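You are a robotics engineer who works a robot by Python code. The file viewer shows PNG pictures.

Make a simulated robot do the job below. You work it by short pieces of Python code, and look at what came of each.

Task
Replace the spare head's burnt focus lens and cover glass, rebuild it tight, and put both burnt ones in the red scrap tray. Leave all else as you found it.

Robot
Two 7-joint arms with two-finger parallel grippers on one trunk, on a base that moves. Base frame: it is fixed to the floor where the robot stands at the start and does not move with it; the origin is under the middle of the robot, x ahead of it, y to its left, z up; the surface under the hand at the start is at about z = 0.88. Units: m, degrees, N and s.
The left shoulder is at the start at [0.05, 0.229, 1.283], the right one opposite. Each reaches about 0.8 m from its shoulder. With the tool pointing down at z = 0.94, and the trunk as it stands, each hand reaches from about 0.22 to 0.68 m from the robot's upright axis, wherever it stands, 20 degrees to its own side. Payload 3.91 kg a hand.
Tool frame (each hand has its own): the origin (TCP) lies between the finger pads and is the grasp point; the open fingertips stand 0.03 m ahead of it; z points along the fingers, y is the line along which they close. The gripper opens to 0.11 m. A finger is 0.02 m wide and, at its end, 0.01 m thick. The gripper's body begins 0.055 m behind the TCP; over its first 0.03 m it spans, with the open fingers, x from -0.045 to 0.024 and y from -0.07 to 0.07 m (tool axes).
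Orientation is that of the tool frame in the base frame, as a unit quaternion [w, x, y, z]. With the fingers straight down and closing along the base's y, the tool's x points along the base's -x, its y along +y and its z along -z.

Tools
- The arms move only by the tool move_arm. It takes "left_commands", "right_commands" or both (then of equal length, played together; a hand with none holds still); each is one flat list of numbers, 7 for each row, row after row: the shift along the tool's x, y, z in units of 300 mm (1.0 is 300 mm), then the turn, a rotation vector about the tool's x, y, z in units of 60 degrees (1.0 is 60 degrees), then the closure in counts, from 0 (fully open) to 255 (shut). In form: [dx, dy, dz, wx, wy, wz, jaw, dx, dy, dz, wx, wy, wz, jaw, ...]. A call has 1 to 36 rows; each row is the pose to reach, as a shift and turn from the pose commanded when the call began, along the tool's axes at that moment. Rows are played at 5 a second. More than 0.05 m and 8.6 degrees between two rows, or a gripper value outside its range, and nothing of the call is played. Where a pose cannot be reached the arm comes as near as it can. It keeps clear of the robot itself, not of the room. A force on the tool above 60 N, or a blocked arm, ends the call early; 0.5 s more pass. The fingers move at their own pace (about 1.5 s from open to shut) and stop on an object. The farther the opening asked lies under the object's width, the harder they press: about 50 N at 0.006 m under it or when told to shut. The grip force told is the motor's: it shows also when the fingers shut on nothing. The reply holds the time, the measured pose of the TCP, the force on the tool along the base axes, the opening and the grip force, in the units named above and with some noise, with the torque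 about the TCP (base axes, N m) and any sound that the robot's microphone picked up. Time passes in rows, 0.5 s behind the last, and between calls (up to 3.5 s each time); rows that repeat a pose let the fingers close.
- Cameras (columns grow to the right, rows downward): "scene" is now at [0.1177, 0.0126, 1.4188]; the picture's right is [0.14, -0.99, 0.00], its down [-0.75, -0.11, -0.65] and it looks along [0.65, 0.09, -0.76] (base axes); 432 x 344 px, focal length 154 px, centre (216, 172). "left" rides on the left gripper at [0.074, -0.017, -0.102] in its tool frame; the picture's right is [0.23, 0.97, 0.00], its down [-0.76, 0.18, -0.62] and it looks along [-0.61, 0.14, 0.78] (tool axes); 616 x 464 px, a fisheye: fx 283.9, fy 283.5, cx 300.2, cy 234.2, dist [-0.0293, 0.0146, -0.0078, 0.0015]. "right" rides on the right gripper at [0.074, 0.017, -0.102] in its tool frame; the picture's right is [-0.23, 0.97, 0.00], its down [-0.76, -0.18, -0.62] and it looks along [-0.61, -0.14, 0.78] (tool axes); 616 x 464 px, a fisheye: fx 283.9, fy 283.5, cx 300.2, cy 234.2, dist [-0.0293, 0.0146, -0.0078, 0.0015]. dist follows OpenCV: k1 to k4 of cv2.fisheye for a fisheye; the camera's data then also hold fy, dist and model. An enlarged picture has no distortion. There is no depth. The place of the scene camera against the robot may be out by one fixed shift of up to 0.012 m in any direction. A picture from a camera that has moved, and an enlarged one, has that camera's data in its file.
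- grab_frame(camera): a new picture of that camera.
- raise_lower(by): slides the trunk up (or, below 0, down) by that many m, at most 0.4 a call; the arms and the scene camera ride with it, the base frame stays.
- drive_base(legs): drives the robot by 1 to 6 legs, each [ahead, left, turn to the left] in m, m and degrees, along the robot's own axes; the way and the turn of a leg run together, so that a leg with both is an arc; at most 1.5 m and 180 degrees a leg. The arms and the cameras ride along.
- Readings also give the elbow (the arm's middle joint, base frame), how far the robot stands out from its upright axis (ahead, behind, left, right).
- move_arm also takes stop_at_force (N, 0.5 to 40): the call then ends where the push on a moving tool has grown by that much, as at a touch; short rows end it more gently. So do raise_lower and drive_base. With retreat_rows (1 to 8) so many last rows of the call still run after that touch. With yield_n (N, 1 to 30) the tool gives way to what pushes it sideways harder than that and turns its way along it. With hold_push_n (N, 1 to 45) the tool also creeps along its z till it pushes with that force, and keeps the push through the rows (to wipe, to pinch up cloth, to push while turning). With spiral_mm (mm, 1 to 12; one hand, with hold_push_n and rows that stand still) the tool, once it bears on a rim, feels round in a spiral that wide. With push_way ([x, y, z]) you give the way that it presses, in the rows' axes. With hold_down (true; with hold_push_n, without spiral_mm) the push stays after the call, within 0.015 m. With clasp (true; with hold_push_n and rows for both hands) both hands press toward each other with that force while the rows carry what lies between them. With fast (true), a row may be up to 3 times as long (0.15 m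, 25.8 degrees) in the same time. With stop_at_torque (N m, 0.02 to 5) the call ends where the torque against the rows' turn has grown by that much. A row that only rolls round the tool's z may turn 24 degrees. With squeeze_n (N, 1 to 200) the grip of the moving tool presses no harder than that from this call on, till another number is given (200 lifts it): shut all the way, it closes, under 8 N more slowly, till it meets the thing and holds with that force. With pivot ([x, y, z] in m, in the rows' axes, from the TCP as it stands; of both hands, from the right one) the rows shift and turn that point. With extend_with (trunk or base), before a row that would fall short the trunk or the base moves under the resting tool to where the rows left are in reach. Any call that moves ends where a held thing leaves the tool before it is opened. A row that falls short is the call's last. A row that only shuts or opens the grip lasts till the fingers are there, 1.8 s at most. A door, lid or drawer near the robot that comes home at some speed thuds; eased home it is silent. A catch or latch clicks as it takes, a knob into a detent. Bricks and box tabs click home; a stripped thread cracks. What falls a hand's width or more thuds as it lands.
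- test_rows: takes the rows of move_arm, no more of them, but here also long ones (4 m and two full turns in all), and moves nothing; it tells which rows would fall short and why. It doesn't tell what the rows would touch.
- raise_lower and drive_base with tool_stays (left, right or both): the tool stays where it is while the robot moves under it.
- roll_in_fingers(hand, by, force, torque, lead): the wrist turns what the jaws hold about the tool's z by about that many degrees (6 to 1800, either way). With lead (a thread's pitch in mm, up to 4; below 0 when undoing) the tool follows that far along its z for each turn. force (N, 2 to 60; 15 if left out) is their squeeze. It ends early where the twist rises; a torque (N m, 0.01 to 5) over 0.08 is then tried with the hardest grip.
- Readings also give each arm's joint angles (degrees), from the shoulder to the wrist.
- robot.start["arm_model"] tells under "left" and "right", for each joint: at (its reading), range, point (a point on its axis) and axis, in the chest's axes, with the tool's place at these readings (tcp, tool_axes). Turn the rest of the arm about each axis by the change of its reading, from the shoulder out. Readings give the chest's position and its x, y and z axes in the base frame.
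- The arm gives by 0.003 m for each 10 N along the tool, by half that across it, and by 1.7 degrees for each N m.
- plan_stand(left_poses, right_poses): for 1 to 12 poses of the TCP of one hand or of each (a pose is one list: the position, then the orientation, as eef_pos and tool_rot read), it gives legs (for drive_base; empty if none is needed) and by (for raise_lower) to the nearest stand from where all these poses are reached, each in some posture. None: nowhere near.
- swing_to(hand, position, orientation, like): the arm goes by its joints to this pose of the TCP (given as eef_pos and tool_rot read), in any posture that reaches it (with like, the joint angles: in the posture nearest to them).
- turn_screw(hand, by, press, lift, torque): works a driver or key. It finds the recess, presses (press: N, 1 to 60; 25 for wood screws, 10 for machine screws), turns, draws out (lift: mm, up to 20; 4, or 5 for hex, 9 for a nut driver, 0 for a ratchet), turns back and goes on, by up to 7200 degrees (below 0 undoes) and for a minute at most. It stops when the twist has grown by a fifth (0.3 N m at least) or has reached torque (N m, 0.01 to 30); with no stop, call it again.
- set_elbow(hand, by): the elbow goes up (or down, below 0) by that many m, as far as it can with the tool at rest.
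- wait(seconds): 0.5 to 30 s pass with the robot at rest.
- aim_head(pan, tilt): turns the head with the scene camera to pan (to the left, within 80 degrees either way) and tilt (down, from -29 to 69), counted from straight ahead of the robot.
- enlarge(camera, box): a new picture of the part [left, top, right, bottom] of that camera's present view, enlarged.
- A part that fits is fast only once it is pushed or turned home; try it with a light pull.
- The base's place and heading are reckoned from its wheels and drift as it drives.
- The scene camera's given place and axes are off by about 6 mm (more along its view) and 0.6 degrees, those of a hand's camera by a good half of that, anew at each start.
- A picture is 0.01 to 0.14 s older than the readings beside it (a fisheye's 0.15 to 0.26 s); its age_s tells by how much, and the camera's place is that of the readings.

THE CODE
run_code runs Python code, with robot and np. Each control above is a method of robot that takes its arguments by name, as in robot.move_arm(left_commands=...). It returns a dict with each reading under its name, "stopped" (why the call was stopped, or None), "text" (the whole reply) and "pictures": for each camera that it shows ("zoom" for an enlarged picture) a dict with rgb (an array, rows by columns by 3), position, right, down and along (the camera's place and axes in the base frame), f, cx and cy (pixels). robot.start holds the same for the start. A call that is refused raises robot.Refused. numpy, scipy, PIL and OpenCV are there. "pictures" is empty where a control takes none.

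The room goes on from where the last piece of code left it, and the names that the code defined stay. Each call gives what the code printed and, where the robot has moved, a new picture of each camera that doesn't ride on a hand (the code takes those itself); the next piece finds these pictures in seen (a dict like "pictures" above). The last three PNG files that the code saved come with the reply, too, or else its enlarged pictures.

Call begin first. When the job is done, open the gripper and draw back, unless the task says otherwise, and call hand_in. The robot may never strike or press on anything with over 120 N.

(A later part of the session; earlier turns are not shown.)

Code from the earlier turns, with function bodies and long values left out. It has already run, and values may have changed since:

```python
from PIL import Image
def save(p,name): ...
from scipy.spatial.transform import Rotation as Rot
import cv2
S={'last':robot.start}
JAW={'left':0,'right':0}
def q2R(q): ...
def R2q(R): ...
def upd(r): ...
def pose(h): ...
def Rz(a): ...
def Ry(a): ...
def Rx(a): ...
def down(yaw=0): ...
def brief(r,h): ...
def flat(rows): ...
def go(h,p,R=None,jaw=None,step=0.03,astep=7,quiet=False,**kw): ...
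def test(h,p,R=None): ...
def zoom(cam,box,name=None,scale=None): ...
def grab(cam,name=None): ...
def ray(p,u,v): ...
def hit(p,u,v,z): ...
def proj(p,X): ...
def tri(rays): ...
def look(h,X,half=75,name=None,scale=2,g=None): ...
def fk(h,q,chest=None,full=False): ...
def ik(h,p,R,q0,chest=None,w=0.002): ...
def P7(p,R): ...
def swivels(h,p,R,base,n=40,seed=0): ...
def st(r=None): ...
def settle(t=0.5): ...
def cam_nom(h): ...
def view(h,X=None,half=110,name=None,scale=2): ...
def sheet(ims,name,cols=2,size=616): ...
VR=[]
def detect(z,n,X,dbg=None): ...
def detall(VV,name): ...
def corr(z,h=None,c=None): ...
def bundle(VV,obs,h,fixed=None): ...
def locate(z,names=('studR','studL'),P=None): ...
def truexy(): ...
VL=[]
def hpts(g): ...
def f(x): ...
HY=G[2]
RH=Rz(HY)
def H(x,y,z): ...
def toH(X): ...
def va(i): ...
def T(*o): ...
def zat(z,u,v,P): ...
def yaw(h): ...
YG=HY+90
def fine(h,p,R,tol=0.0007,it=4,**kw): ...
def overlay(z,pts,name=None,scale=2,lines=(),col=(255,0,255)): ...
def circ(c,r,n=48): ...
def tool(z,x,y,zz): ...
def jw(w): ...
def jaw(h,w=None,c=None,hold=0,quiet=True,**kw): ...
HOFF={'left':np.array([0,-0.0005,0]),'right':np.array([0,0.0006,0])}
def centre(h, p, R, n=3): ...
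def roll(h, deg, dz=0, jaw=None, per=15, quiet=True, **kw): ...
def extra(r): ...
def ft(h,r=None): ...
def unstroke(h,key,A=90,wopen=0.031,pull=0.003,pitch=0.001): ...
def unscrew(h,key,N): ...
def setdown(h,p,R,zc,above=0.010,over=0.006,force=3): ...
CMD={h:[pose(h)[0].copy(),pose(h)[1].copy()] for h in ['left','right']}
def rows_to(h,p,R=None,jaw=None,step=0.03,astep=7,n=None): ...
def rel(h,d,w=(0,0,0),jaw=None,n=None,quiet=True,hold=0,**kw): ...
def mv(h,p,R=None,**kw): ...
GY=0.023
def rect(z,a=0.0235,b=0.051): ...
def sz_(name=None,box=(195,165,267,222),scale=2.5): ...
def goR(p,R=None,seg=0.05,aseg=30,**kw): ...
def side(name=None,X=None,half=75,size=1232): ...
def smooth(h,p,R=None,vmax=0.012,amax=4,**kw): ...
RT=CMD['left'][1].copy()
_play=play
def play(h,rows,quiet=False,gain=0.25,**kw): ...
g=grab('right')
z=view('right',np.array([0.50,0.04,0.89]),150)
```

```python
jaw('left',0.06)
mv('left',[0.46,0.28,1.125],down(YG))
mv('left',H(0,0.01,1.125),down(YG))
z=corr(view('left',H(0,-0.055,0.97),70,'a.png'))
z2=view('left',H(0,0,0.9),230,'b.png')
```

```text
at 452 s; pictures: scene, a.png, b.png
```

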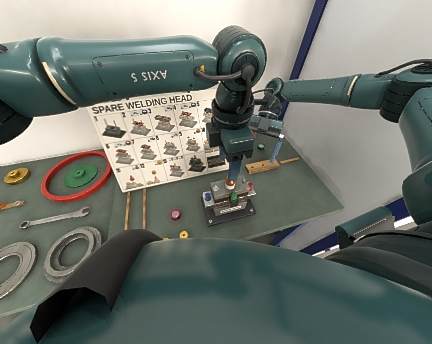

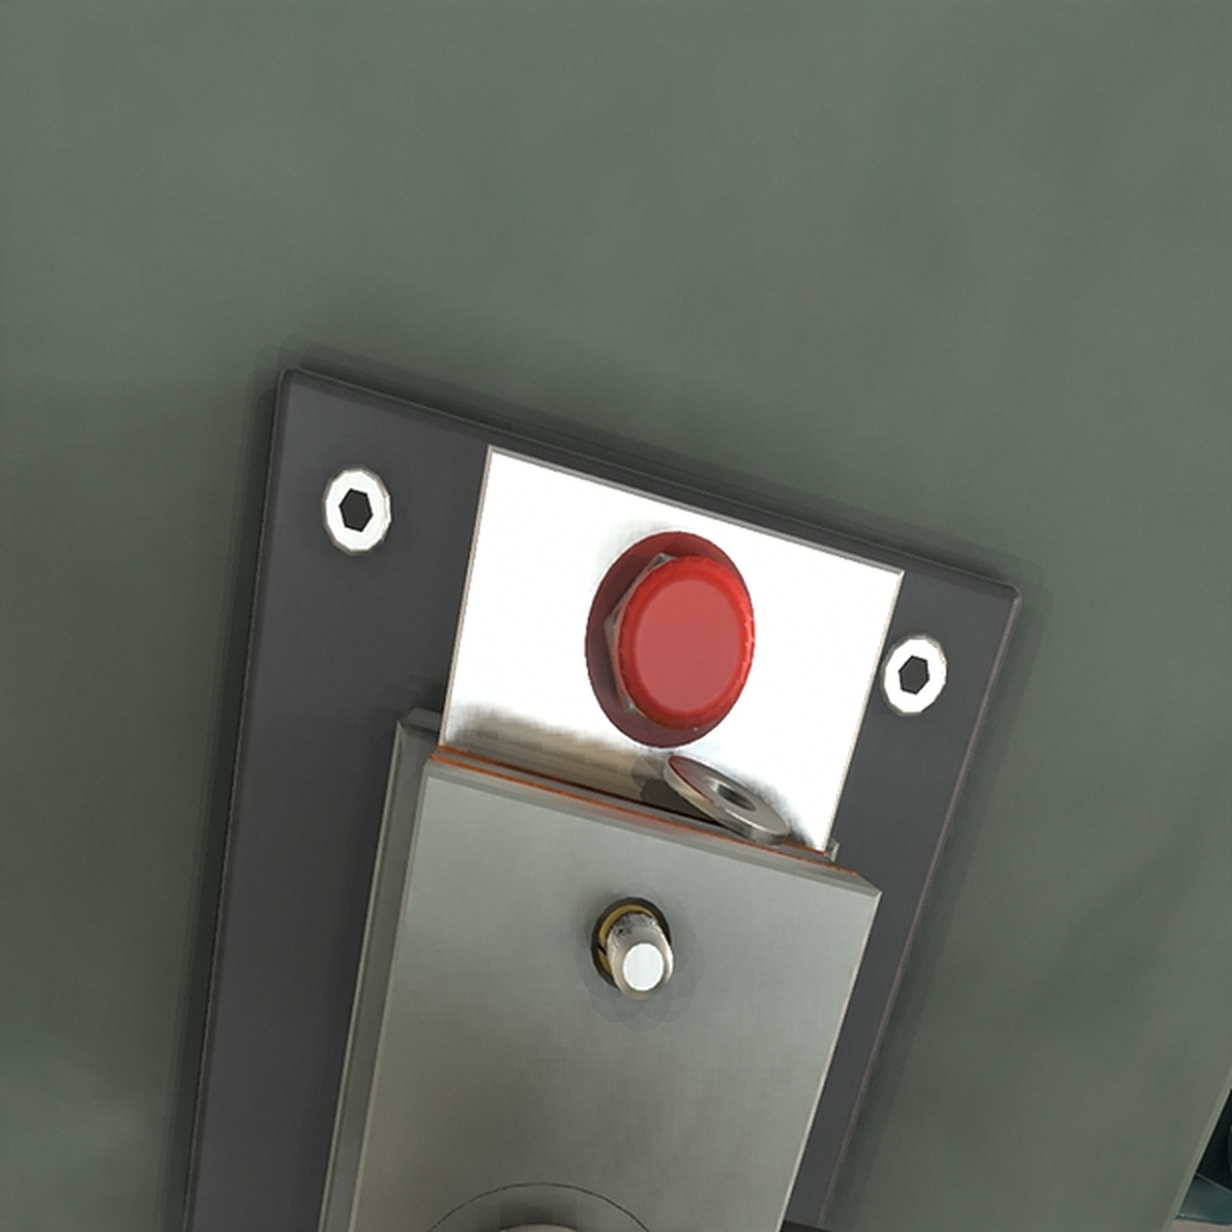

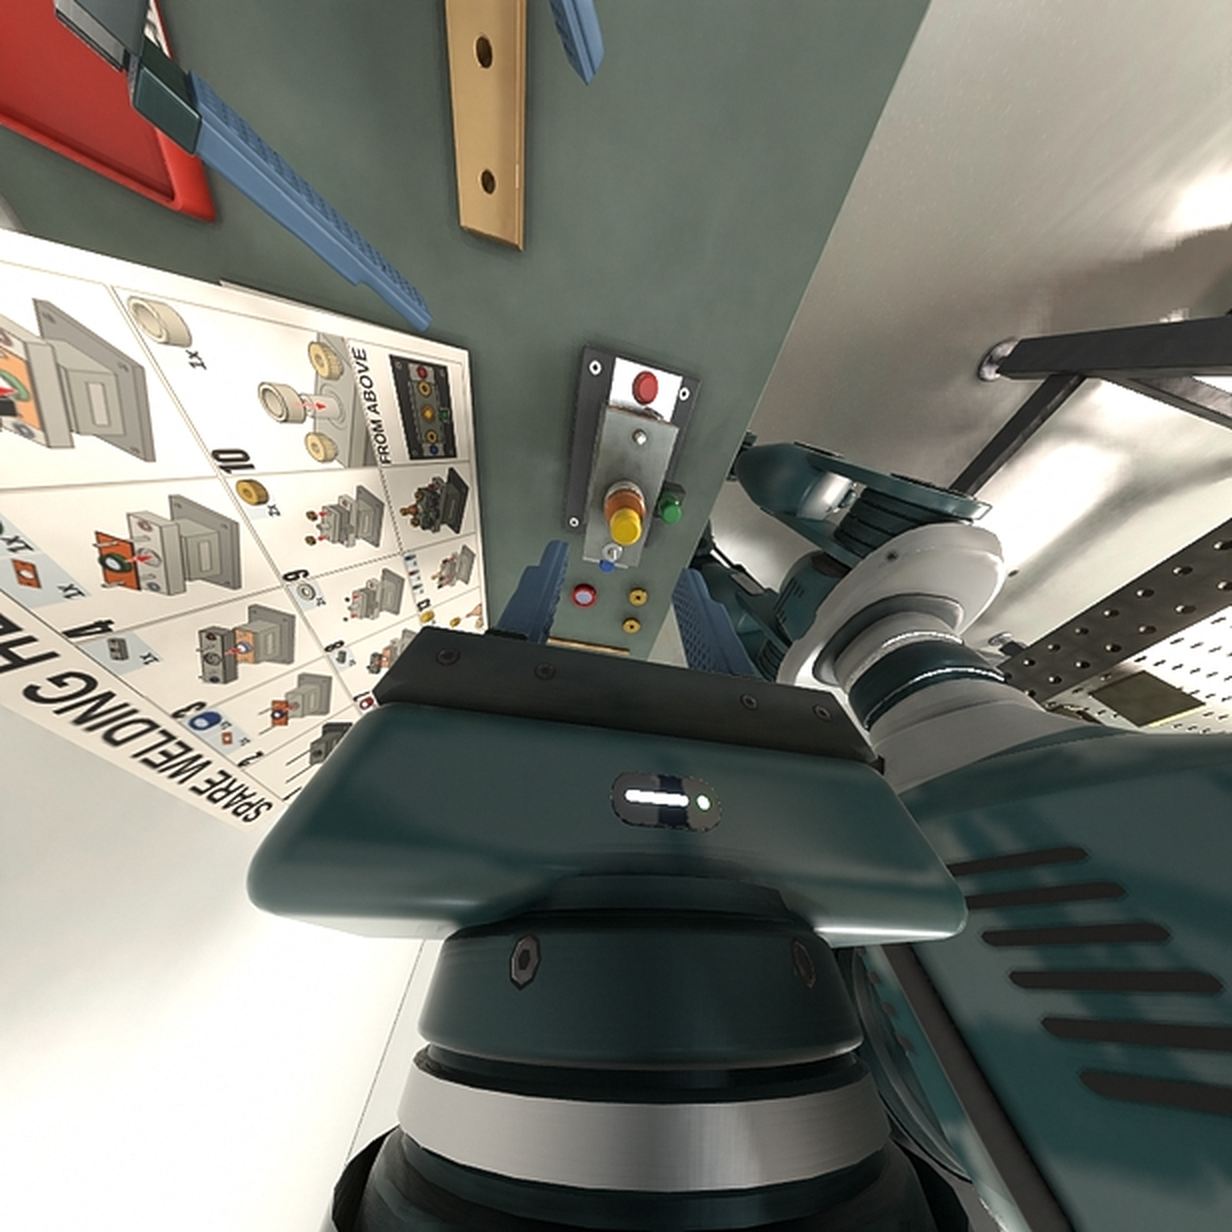

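```python
mv('left',H(0,GY,1.12)+HOFF['left'],down(YG))
mv('left',H(0,GY,1.06)+HOFF['left'],down(YG))
r=mv('left',H(0,GY,1.0285)+HOFF['left'],down(YG),step=0.005,stop_at_force=5); ft('left')
jaw('left',c=255,hold=2); ft('left')
side('a.png')
```

```text
l yaw 85.2 p [0.4614, 0.1209, 1.0277] F [-0.2, 0.4, 0.4] T [-0.02, 0.02, -0.02] w 0.0596 0.1 
l yaw 85.2 p [0.4613, 0.1209, 1.0275] F [-0.2, 0.2, -0.3] T [-0.01, -0.01, -0.05] w 0.0482 50.4
at 457 s; pictures: scene, a.png
```

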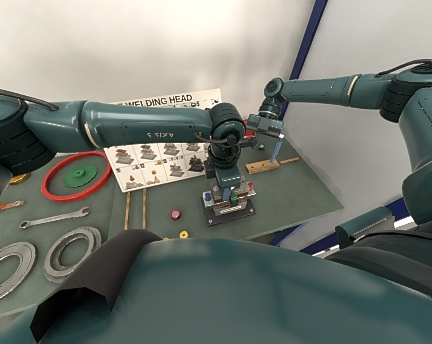

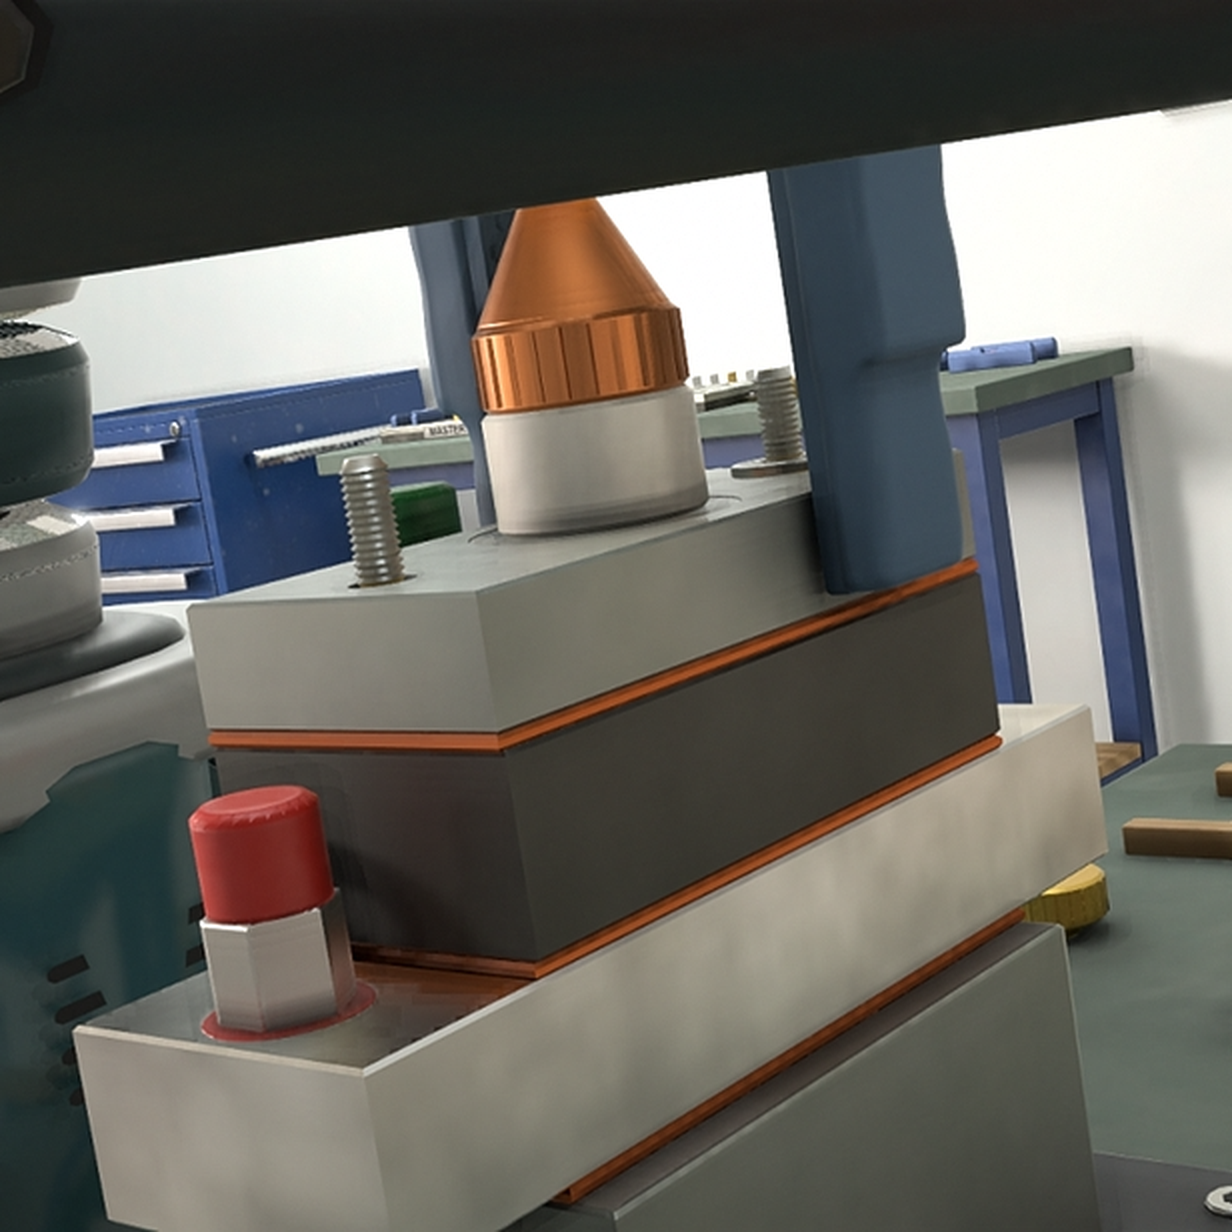

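```python
REF_TOP=dict(z=corr(view('left',H(0,0.0,1.012),170)),side=S['side'],cmd=[CMD['left'][0].copy(),CMD['left'][1].copy()],p=pose('left'))
r=rel('left',[0,0,0.012],n=10,stop_at_force=15,gain=0,hold=2); ft('left'); assert not r['stopped']
a=side()
r=rel('left',[0,0,0.018],n=14,stop_at_force=15,gain=0,hold=2); ft('left'); assert not r['stopped']
b=side(); REF_TOP['hi']=dict(z=corr(view('left',H(0,0.0,1.04),170)),side=S['side'],sc=sz_(),p=pose('left'),cmd=CMD['left'][0].copy())
r=rel('left',[0,0,0.012],n=10,stop_at_force=15,gain=0,hold=2); ft('left')
c=side(); d=sz_(box=(195,155,267,212))
sheet([a,b,c,d],'a.png',2,800)
```

```text
l yaw 85.2 p [0.4611, 0.1202, 1.0397] F [-0.4, -0.1, -3.1] T [0.02, 0.01, -0.09] w 0.0482 50.4 
l yaw 85.2 p [0.4608, 0.1206, 1.0574] F [-0.4, 0.6, -3.4] T [0.07, 0.01, -0.04] w 0.0482 50.1 
l yaw 85.4 p [0.4613, 0.12, 1.0702] F [-0.3, 0.2, -2.5] T [0.07, -0.01, 0.0] w 0.0482 49.8
at 468 s; pictures: scene, a.png
```

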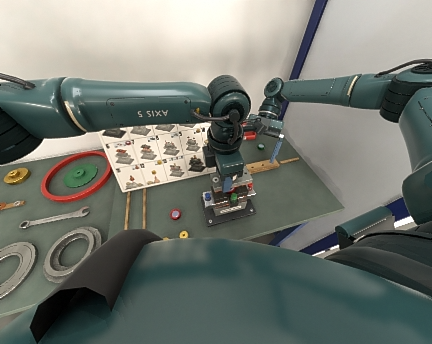

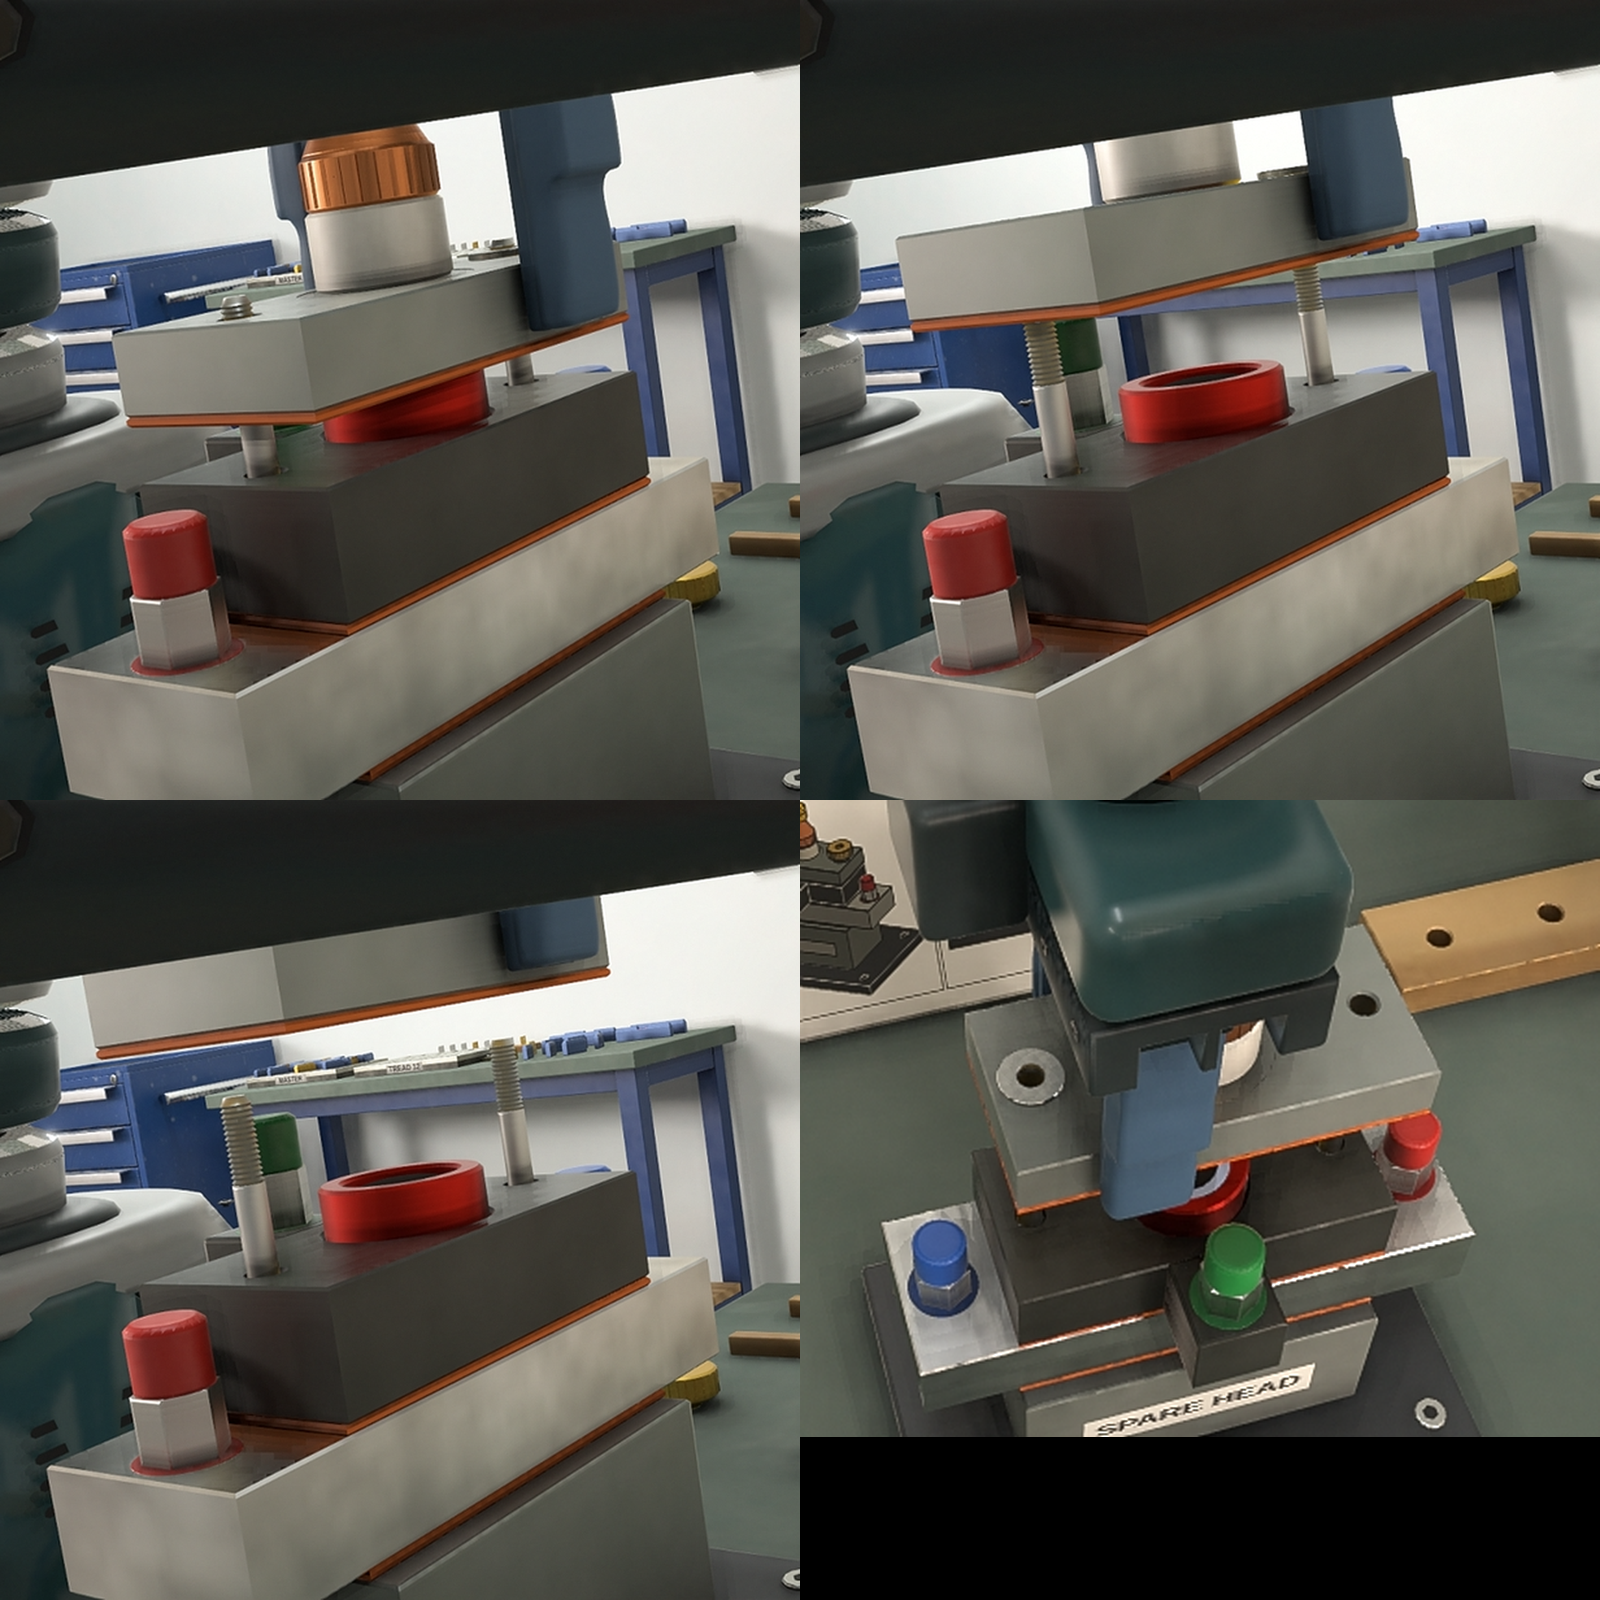

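```python
def handview(z,tl_pts,half=0.035,size=500):
    # re-project a picture onto a plane fixed in the tool frame (z = const), centred on a tool point
    c=np.array(tl_pts); xs=np.linspace(half,-half,size); ys=np.linspace(-half,half,size)
    X,Y=np.meshgrid(xs,ys,indexing='ij'); P=np.stack([X+c[0],Y+c[1],np.full_like(X,c[2])],-1).reshape(-1,3)
    uv=proj(z,z['tp']+P@z['tR'].T).reshape(size,size,2).astype('float32')
    return Image.fromarray(cv2.remap(z['rgb'],uv[...,0],uv[...,1],cv2.INTER_CUBIC))
now=corr(view('left',H(0,0.0,1.05),170))
settle(3); now2=corr(view('left',H(0,0.0,1.05),170))
ims=[handview(z,[0.045,0,0.017]) for z in (REF_TOP['z'],REF_TOP['hi']['z'],now,now2)]
out=[]
for im in ims:
    a=np.array(im); 
    for k in range(0,500,50): a[k,::3]=[255,0,0]; a[::3,k]=[255,0,0]
    out.append(Image.fromarray(a))
sheet(out,'a.png',4,500)
```

```text
at 472 s; pictures: scene, a.png
```

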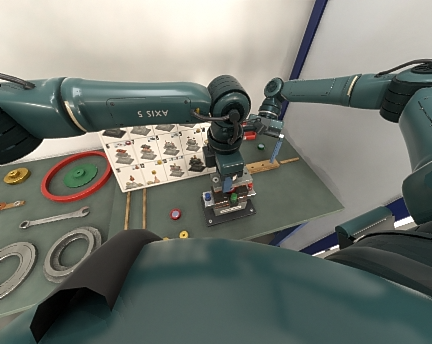

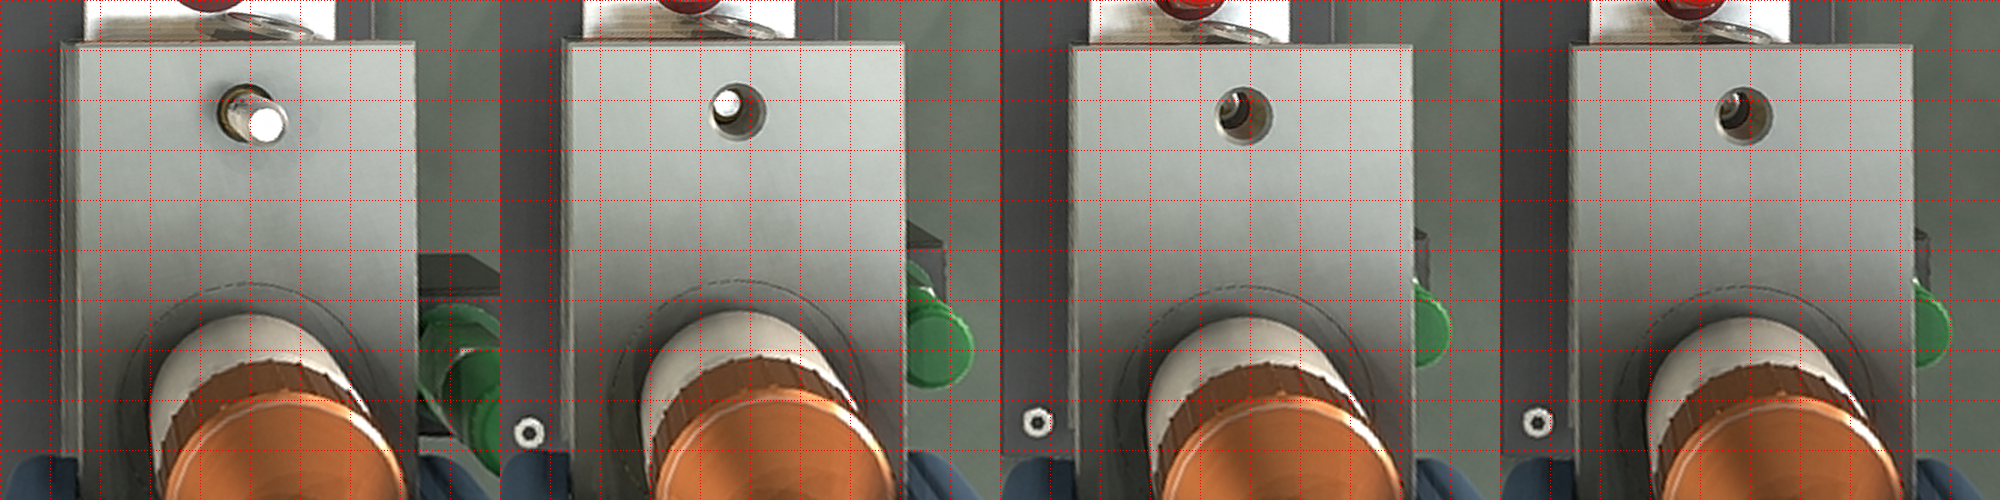

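```python
MOUNT={}
for h,VV in (('left',VL),('right',VR)):
    ps=[z['tR'].T@(z['position']-z['tp']) for z in VV]; Rs=[z['tR'].T@np.stack([z['right'],z['down'],z['along']],1) for z in VV]
    MOUNT[h]=(np.mean(ps,0),Rot.from_matrix(Rs).mean().as_matrix()); print(h,MOUNT[h],np.std(ps,0)*1000)
RT=CMD['left'][1].copy()
smooth('left',CMD['left'][0]+RH@np.array([0,0.16,0.0]),RT,vmax=0.012); ft('left')
smooth('left',[0.50,0.37,0.975],RT,vmax=0.012); ft('left')
smooth('left',[0.50,0.43,0.94],RT,vmax=0.012); ft('left')
z=corr(view('left',np.array([0.5,0.40,0.90]),150,'a.png'))
```

```text
left (array([ 0.0737, -0.0175, -0.1013]), array([[ 0.227 , -0.7619, -0.6067],
       [ 0.9739,  0.1775,  0.1414],
       [-0.    , -0.6229,  0.7823]])) [0.733  0.6409 0.7973]
right (array([ 0.0731,  0.0175, -0.1025]), array([[-0.2272, -0.7616, -0.6069],
       [ 0.9738, -0.1779, -0.1413],
       [-0.0003, -0.6232,  0.7821]])) [1.0729 0.8001 0.8412]
l yaw 85.4 p [0.4744, 0.2811, 1.0706] F [0.6, -0.4, -3.3] T [0.1, 0.0, -0.02] w 0.0482 49.5 
l yaw 85.4 p [0.4987, 0.3711, 0.9739] F [-0.5, 0.4, -2.9] T [0.08, -0.01, 0.01] w 0.0482 50.0 
l yaw 85.4 p [0.4998, 0.4301, 0.9404] F [-1.1, 0.1, -2.8] T [0.07, 0.0, 0.01] w 0.0482 50.1
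at 484 s; pictures: scene, a.png
```

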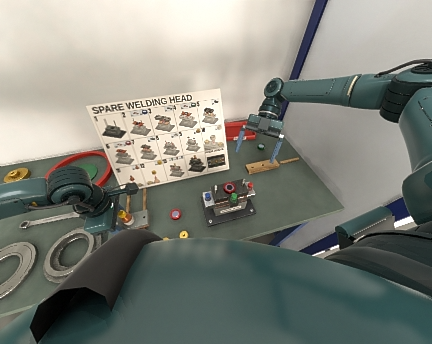

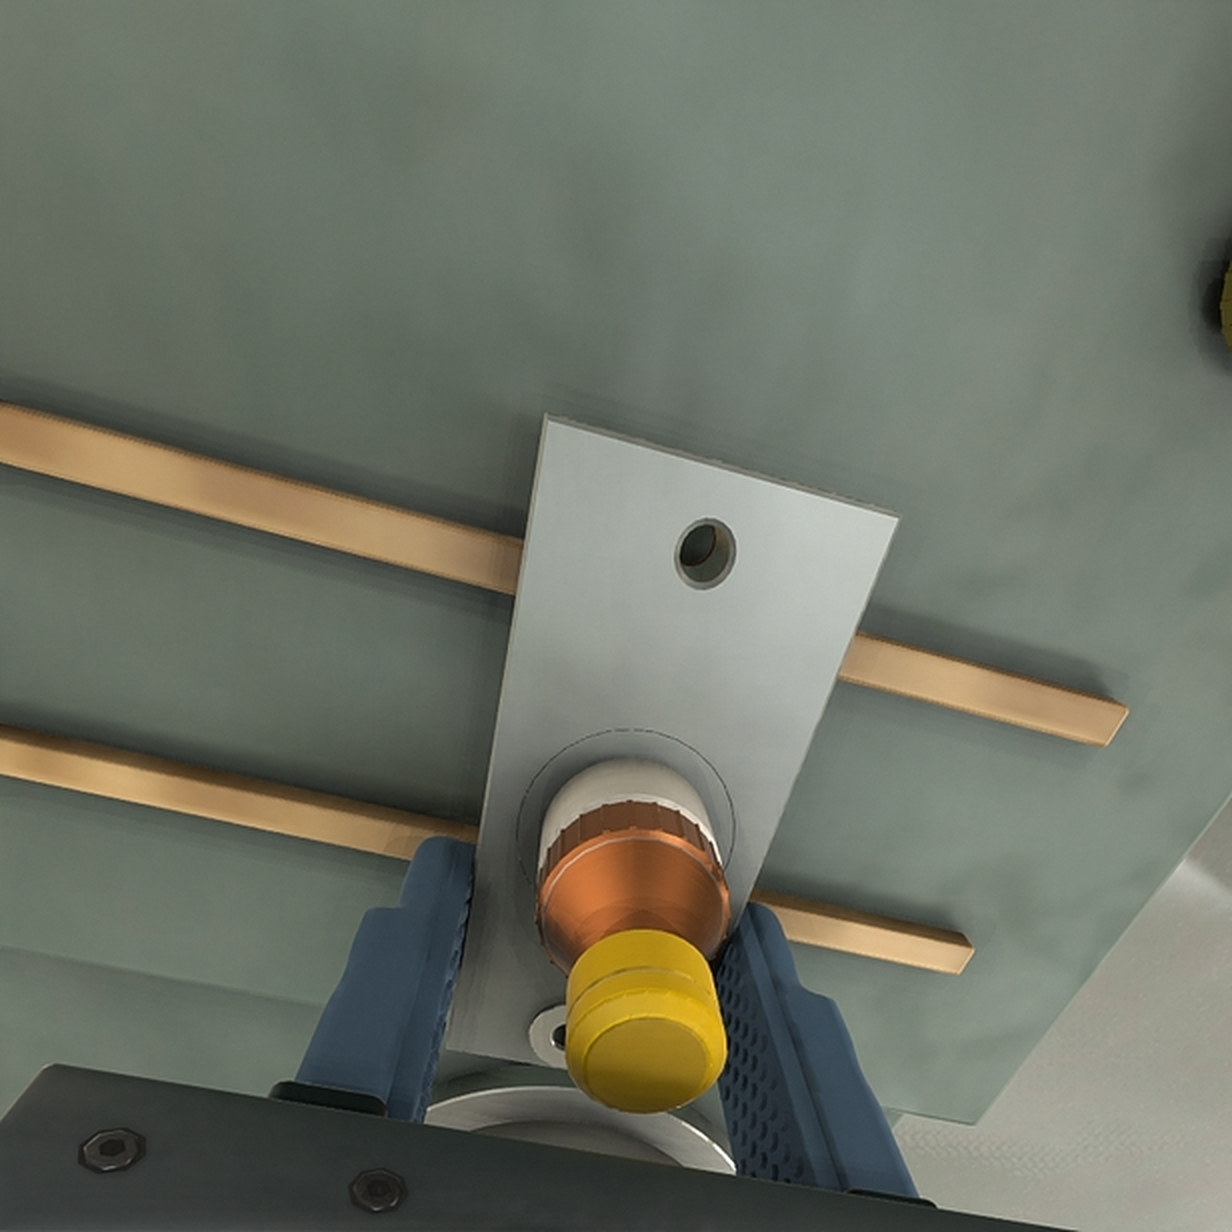

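```python
r=rel('left',[0,0,-0.026],n=26,stop_at_force=3.5); ft('left'); assert r['stopped']
r=settle(1); ft('left')
TOP_REST=dict(p=pose('left')[0].copy(),R=RT.copy(),z=corr(view('left',np.array([0.5,0.40,0.90]),150)))
jaw('left',0.058); ft('left')
TOP_REST['z2']=corr(view('left',np.array([0.5,0.40,0.90]),150)); TOP_REST['p2']=pose('left')[0].copy()
smooth('left',CMD['left'][0]+[0,0,0.09],RT,vmax=0.02)
z=corr(view('left',np.array([0.5,0.40,0.91]),100))
sheet([TOP_REST['z2'],z,sz_()],'a.png',3,650)
```

```text
l yaw 85.4 p [0.4996, 0.429, 0.9221] F [0.3, 0.1, -2.0] T [-0.01, -0.02, 0.03] w 0.0482 49.7 stopped in row 21 (left hand): the force on the tool changed by as much as was asked; the commanded pose now lies on the row's line, as far along as the tool got
l yaw 85.4 p [0.4996, 0.4292, 0.9221] F [0.3, -0.8, -3.2] T [0.02, 0.01, 0.0] w 0.0482 49.4 
l yaw 85.2 p [0.5001, 0.4288, 0.9223] F [-0.6, -0.2, -0.7] T [-0.01, -0.01, 0.01] w 0.0577 0.1
at 494 s; pictures: scene, a.png
```

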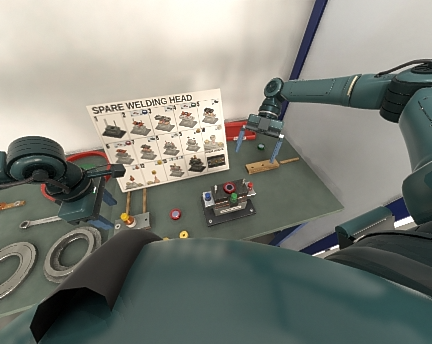

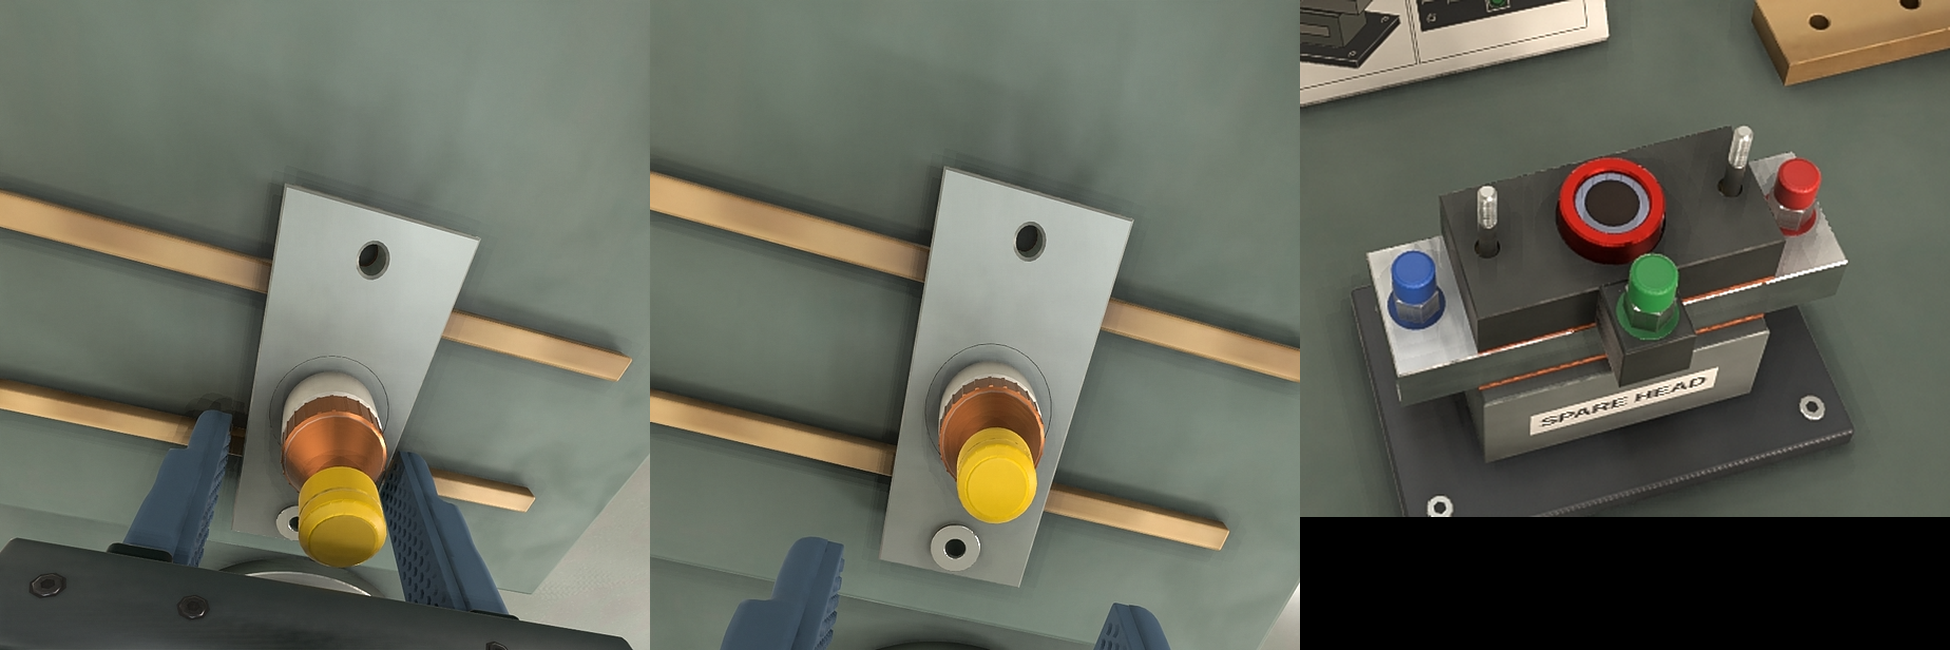

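```python
MP={'left':np.array([0.0737,-0.0173,-0.102]),'right':np.array([0.0737,0.0173,-0.102])}
def hv(h,X,half=90):
    z=view(h,np.array(X,float),half); M=z['tR']@MOUNT[h][1]
    z['position']=z['tp']+z['tR']@MP[h]; z['right'],z['down'],z['along']=M.T
    return corr(z)
def topview(z,c,half=0.03,size=600):
    xs=np.linspace(half,-half,size); X,Y=np.meshgrid(xs,xs,indexing='ij')
    P=np.stack([X+c[0],Y+c[1],np.full_like(X,c[2])],-1).reshape(-1,3)
    uv=proj(z,P).reshape(size,size,2).astype('float32')
    return cv2.remap(z['rgb'],uv[...,0],uv[...,1],cv2.INTER_CUBIC)
def fitcircle(z,c,r0,dr=0.001,search=0.004,feat=None,sign=0,half=None,show=None):
    # best circle (on the level plane through c) by radial edge strength
    half=r0+search+0.006 if half is None else half; size=500; im=topview(z,c,half,size); k=(size-1)/(2*half)
    f=im.astype('float32') if feat is None else feat(im.astype('float32'))
    f=cv2.GaussianBlur(f,(0,0),1.5); an=np.linspace(0,2*np.pi,90,endpoint=False); ca,sa=np.cos(an),np.sin(an)
    def score(p):
        def smp(r):
            return cv2.remap(f,((size-1)/2-(p[1]+r*sa)*k).astype('float32')[None],((size-1)/2-(p[0]+r*ca)*k).astype('float32')[None],cv2.INTER_LINEAR)[0]
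        d=smp(p[2]-0.0003)-smp(p[2]+0.0003)
        if d.ndim>1: d=np.linalg.norm(d,axis=1)
        elif sign: d=np.maximum(d*sign,0)
        return np.sqrt(np.abs(d)).mean()
    best=max(((score((x,y,r)),(x,y,r)) for x in np.arange(-search,search+1e-9,0.0004) for y in np.arange(-search,search+1e-9,0.0004) for r in np.arange(r0-dr,r0+dr+1e-9,0.0004)))[1]
    from scipy.optimize import minimize
    p=minimize(lambda q:-score(q/1000),np.array(best)*1000,method='Nelder-Mead',options=dict(xatol=0.01,fatol=1e-3,initial_simplex=np.array(best)*1000+np.vstack([np.zeros(3),np.eye(3)*0.2]))).x/1000
    im=im.copy(); cv2.circle(im,(int(((size-1)/2-p[1]*k)*16),int(((size-1)/2-p[0]*k)*16)),int(p[2]*k*16),(255,0,255),1,cv2.LINE_AA,4)
    t=z['tp']+z['tR'][:,2]*(c[2]-z['tp'][2])/z['tR'][2,2]
    cv2.drawMarker(im,(int((size-1)/2-(t[1]-c[1])*k),int((size-1)/2-(t[0]-c[0])*k)),(0,255,255),cv2.MARKER_CROSS,16,1)
    S['fitim']=Image.fromarray(im)
    return np.array([c[0]+p[0],c[1]+p[1],c[2]]),p[2]
smooth('left',[0.47,0.40,1.06],RT,vmax=0.03)
goR([0.60,-0.08,1.09],down(135))
goR([0.59,-0.08,1.11],down(HY))
goR(H(0,0,1.10),down(HY)); jaw('right',0.042,squeeze_n=200)
ZR=0.9933+0.0105
z=hv('right',H(0,0,ZR),70)
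glass=lambda im: im[...,2]
c,r=fitcircle(z,H(0,0,ZR-0.001),0.011,0.002,feat=glass,sign=1); print(toH(c),r,c-z['tp'])
sheet([z,S['fitim']],'a.png',2,800)
```

```text
R at [0.5995, -0.0811, 1.0907] elbow [0.3433, -0.2379, 1.3047] [108.6, 60.5, -110.8, 97.7, 98.4, -84.2, -99.4]
R at [0.5895, -0.0795, 1.1107] elbow [0.3327, -0.239, 1.3195] [114.7, 61.1, -114.5, 99.7, 101.2, -85.3, 40.9]
R at [0.4593, 0.099, 1.1004] elbow [0.3932, -0.1889, 1.3495] [115.4, 46.2, -110.4, 130.5, 102.5, -77.6, 84.5]
[-0.0006  0.0008  1.0028] 0.01158893830870781 [-0.      0.0008 -0.0974]
at 509 s; pictures: scene, a.png
```

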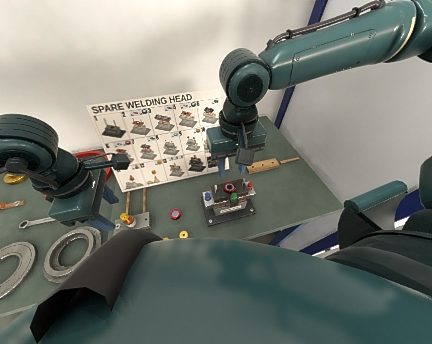

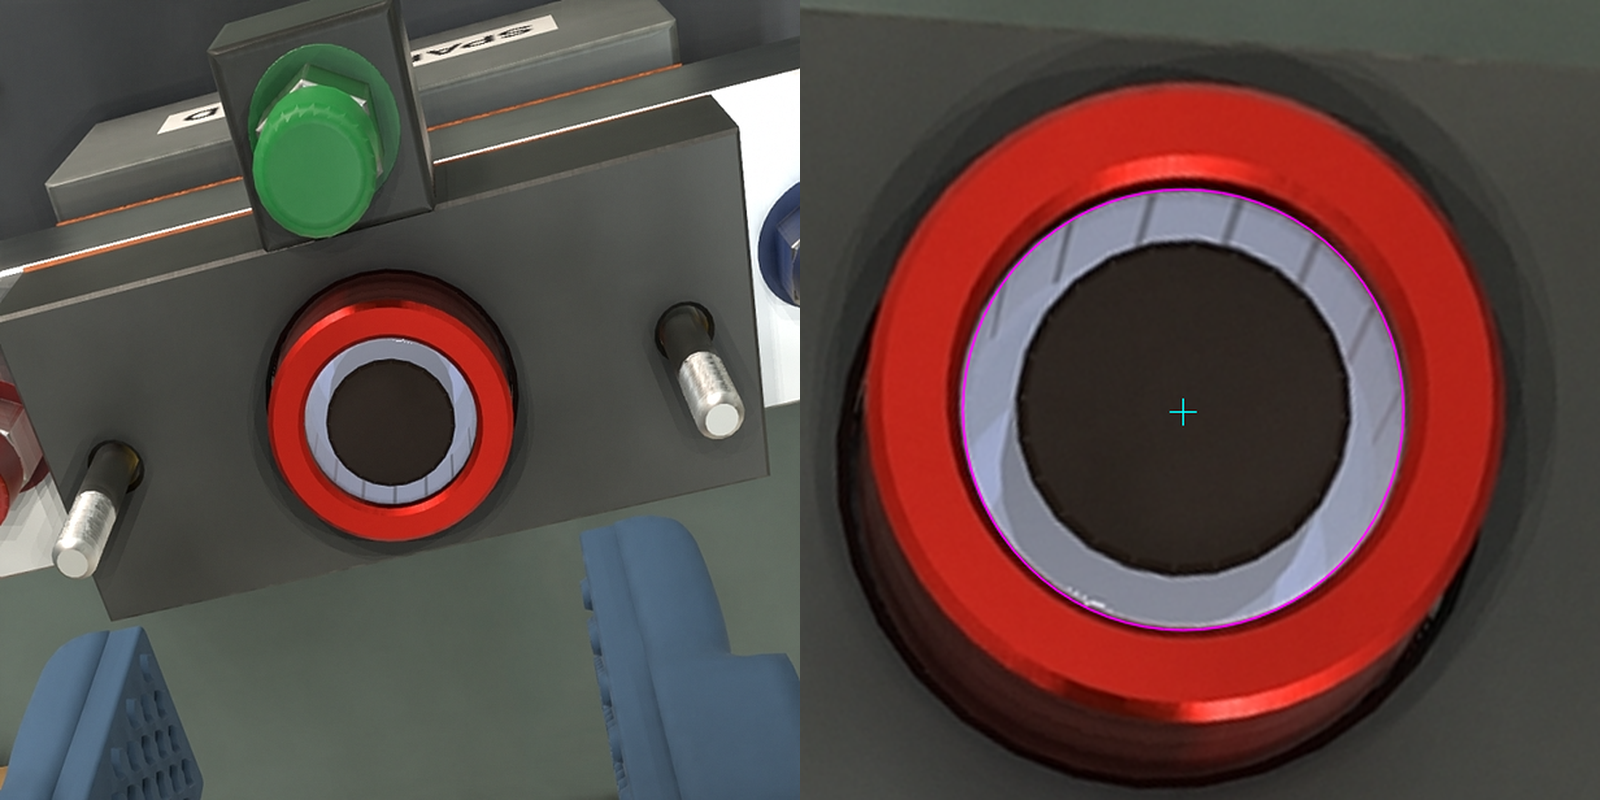

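```python
jaw('right',0.040)
mv('right',H(0,0,1.065)+HOFF['right'],down(HY))
r=mv('right',H(0,0,1.0268)+HOFF['right'],down(HY),step=0.005,stop_at_force=4); ft('right')
z=hv('right',H(0,0,ZR),90); c,r_=fitcircle(z,H(0,0,ZR-0.001),0.0116,0.0004,feat=glass,sign=1); print('offset',(c-z['tp'])*1000); a=S['fitim']
jaw('right',c=255,hold=2,squeeze_n=30); ft('right')
z=hv('right',H(0,0,ZR),90)
r=rel('right',[0,0,0.012],n=8,stop_at_force=8); ft('right')
sheet([z,a,sz_()],'a.png',3,650)
```

```text
r yaw -4.5 p [0.46, 0.0979, 1.0276] F [0.5, 0.6, 0.5] T [0.01, 0.0, 0.03] w 0.0406 0.0 
offset [ -1.37    -0.1404 -24.9   ]
r yaw -4.5 p [0.4598, 0.0978, 1.0278] F [-0.5, 0.8, 0.0] T [-0.03, -0.02, 0.0] w 0.0327 29.2 
r yaw -4.5 p [0.4609, 0.099, 1.04] F [0.3, -0.1, -0.9] T [-0.01, -0.02, 0.0] w 0.0327 29.3
at 517 s; pictures: scene, a.png
```

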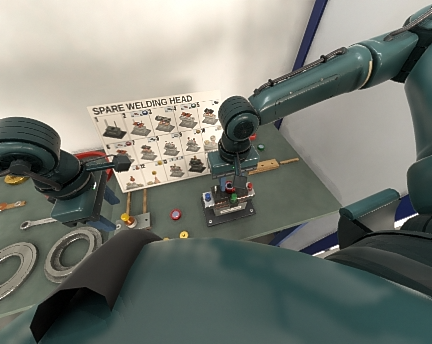

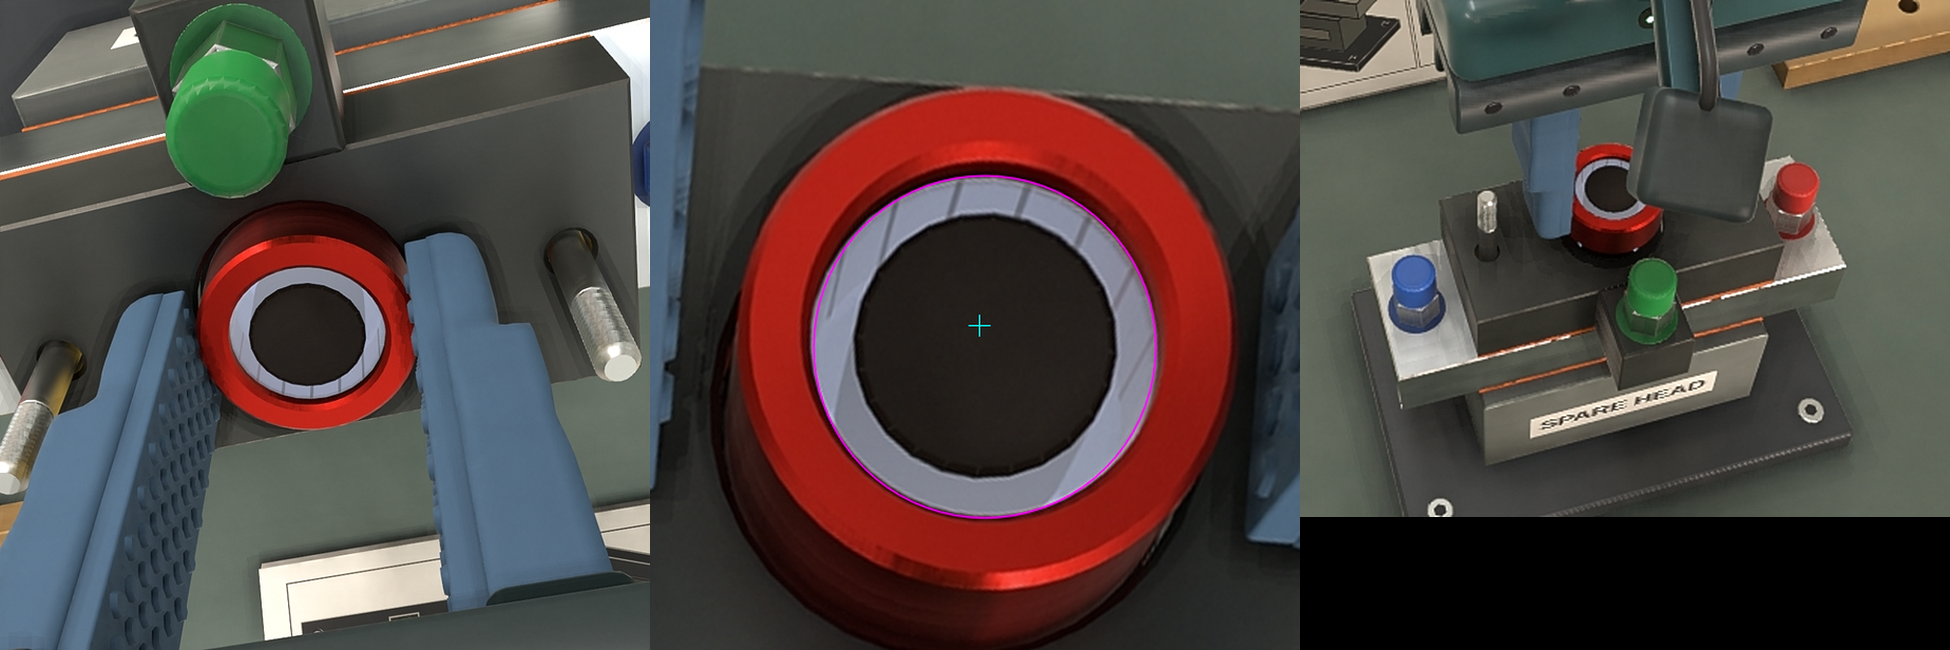

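```python
mv('right',H(0.0,0,1.075),down(HY))
z=hv('right',H(0,0,0.9933),70); SEATVIEW=z
a=Image.fromarray(topview(z,H(0,0,0.9933),0.03))
goR([0.52,0.03,1.075],down(HY)); goR([0.57,-0.05,1.04],down(HY)); goR([0.675,-0.095,0.96],down(HY))
r=setdown('right',[0.675,-0.095],down(HY),0.919,above=0.012,over=0.008); assert r['stopped']
OLDRED=pose('right')[0].copy()
jaw('right',0.044); rel('right',[0,0,0.06],n=4)
z2=hv('right',np.r_[OLDRED[:2],0.895],120)
sheet([z,a,z2],'a.png',3,650)
```

```text
R at [0.5209, 0.03, 1.0756] elbow [0.3626, -0.2193, 1.3258] [113.3, 54.3, -116.2, 119.8, 98.4, -77.7, 66.4]
R at [0.57, -0.0521, 1.0394] elbow [0.3461, -0.236, 1.3046] [108.2, 60.0, -118.8, 106.5, 95.0, -75.2, 48.8]
R at [0.675, -0.0931, 0.959] elbow [0.4123, -0.1866, 1.2616] [92.4, 45.5, -116.4, 70.8, 100.2, -67.4, 28.0]
r yaw -4.8 p [0.674, -0.0957, 0.9181] F [0.3, -0.8, 0.9] T [0.01, 0.02, -0.04] w 0.0322 28.7 stopped in row 14 (right hand): the force on the tool changed by as much as was asked; the commanded pose now lies on the row's line, as far along as the tool got
at 531 s; pictures: scene, a.png
```

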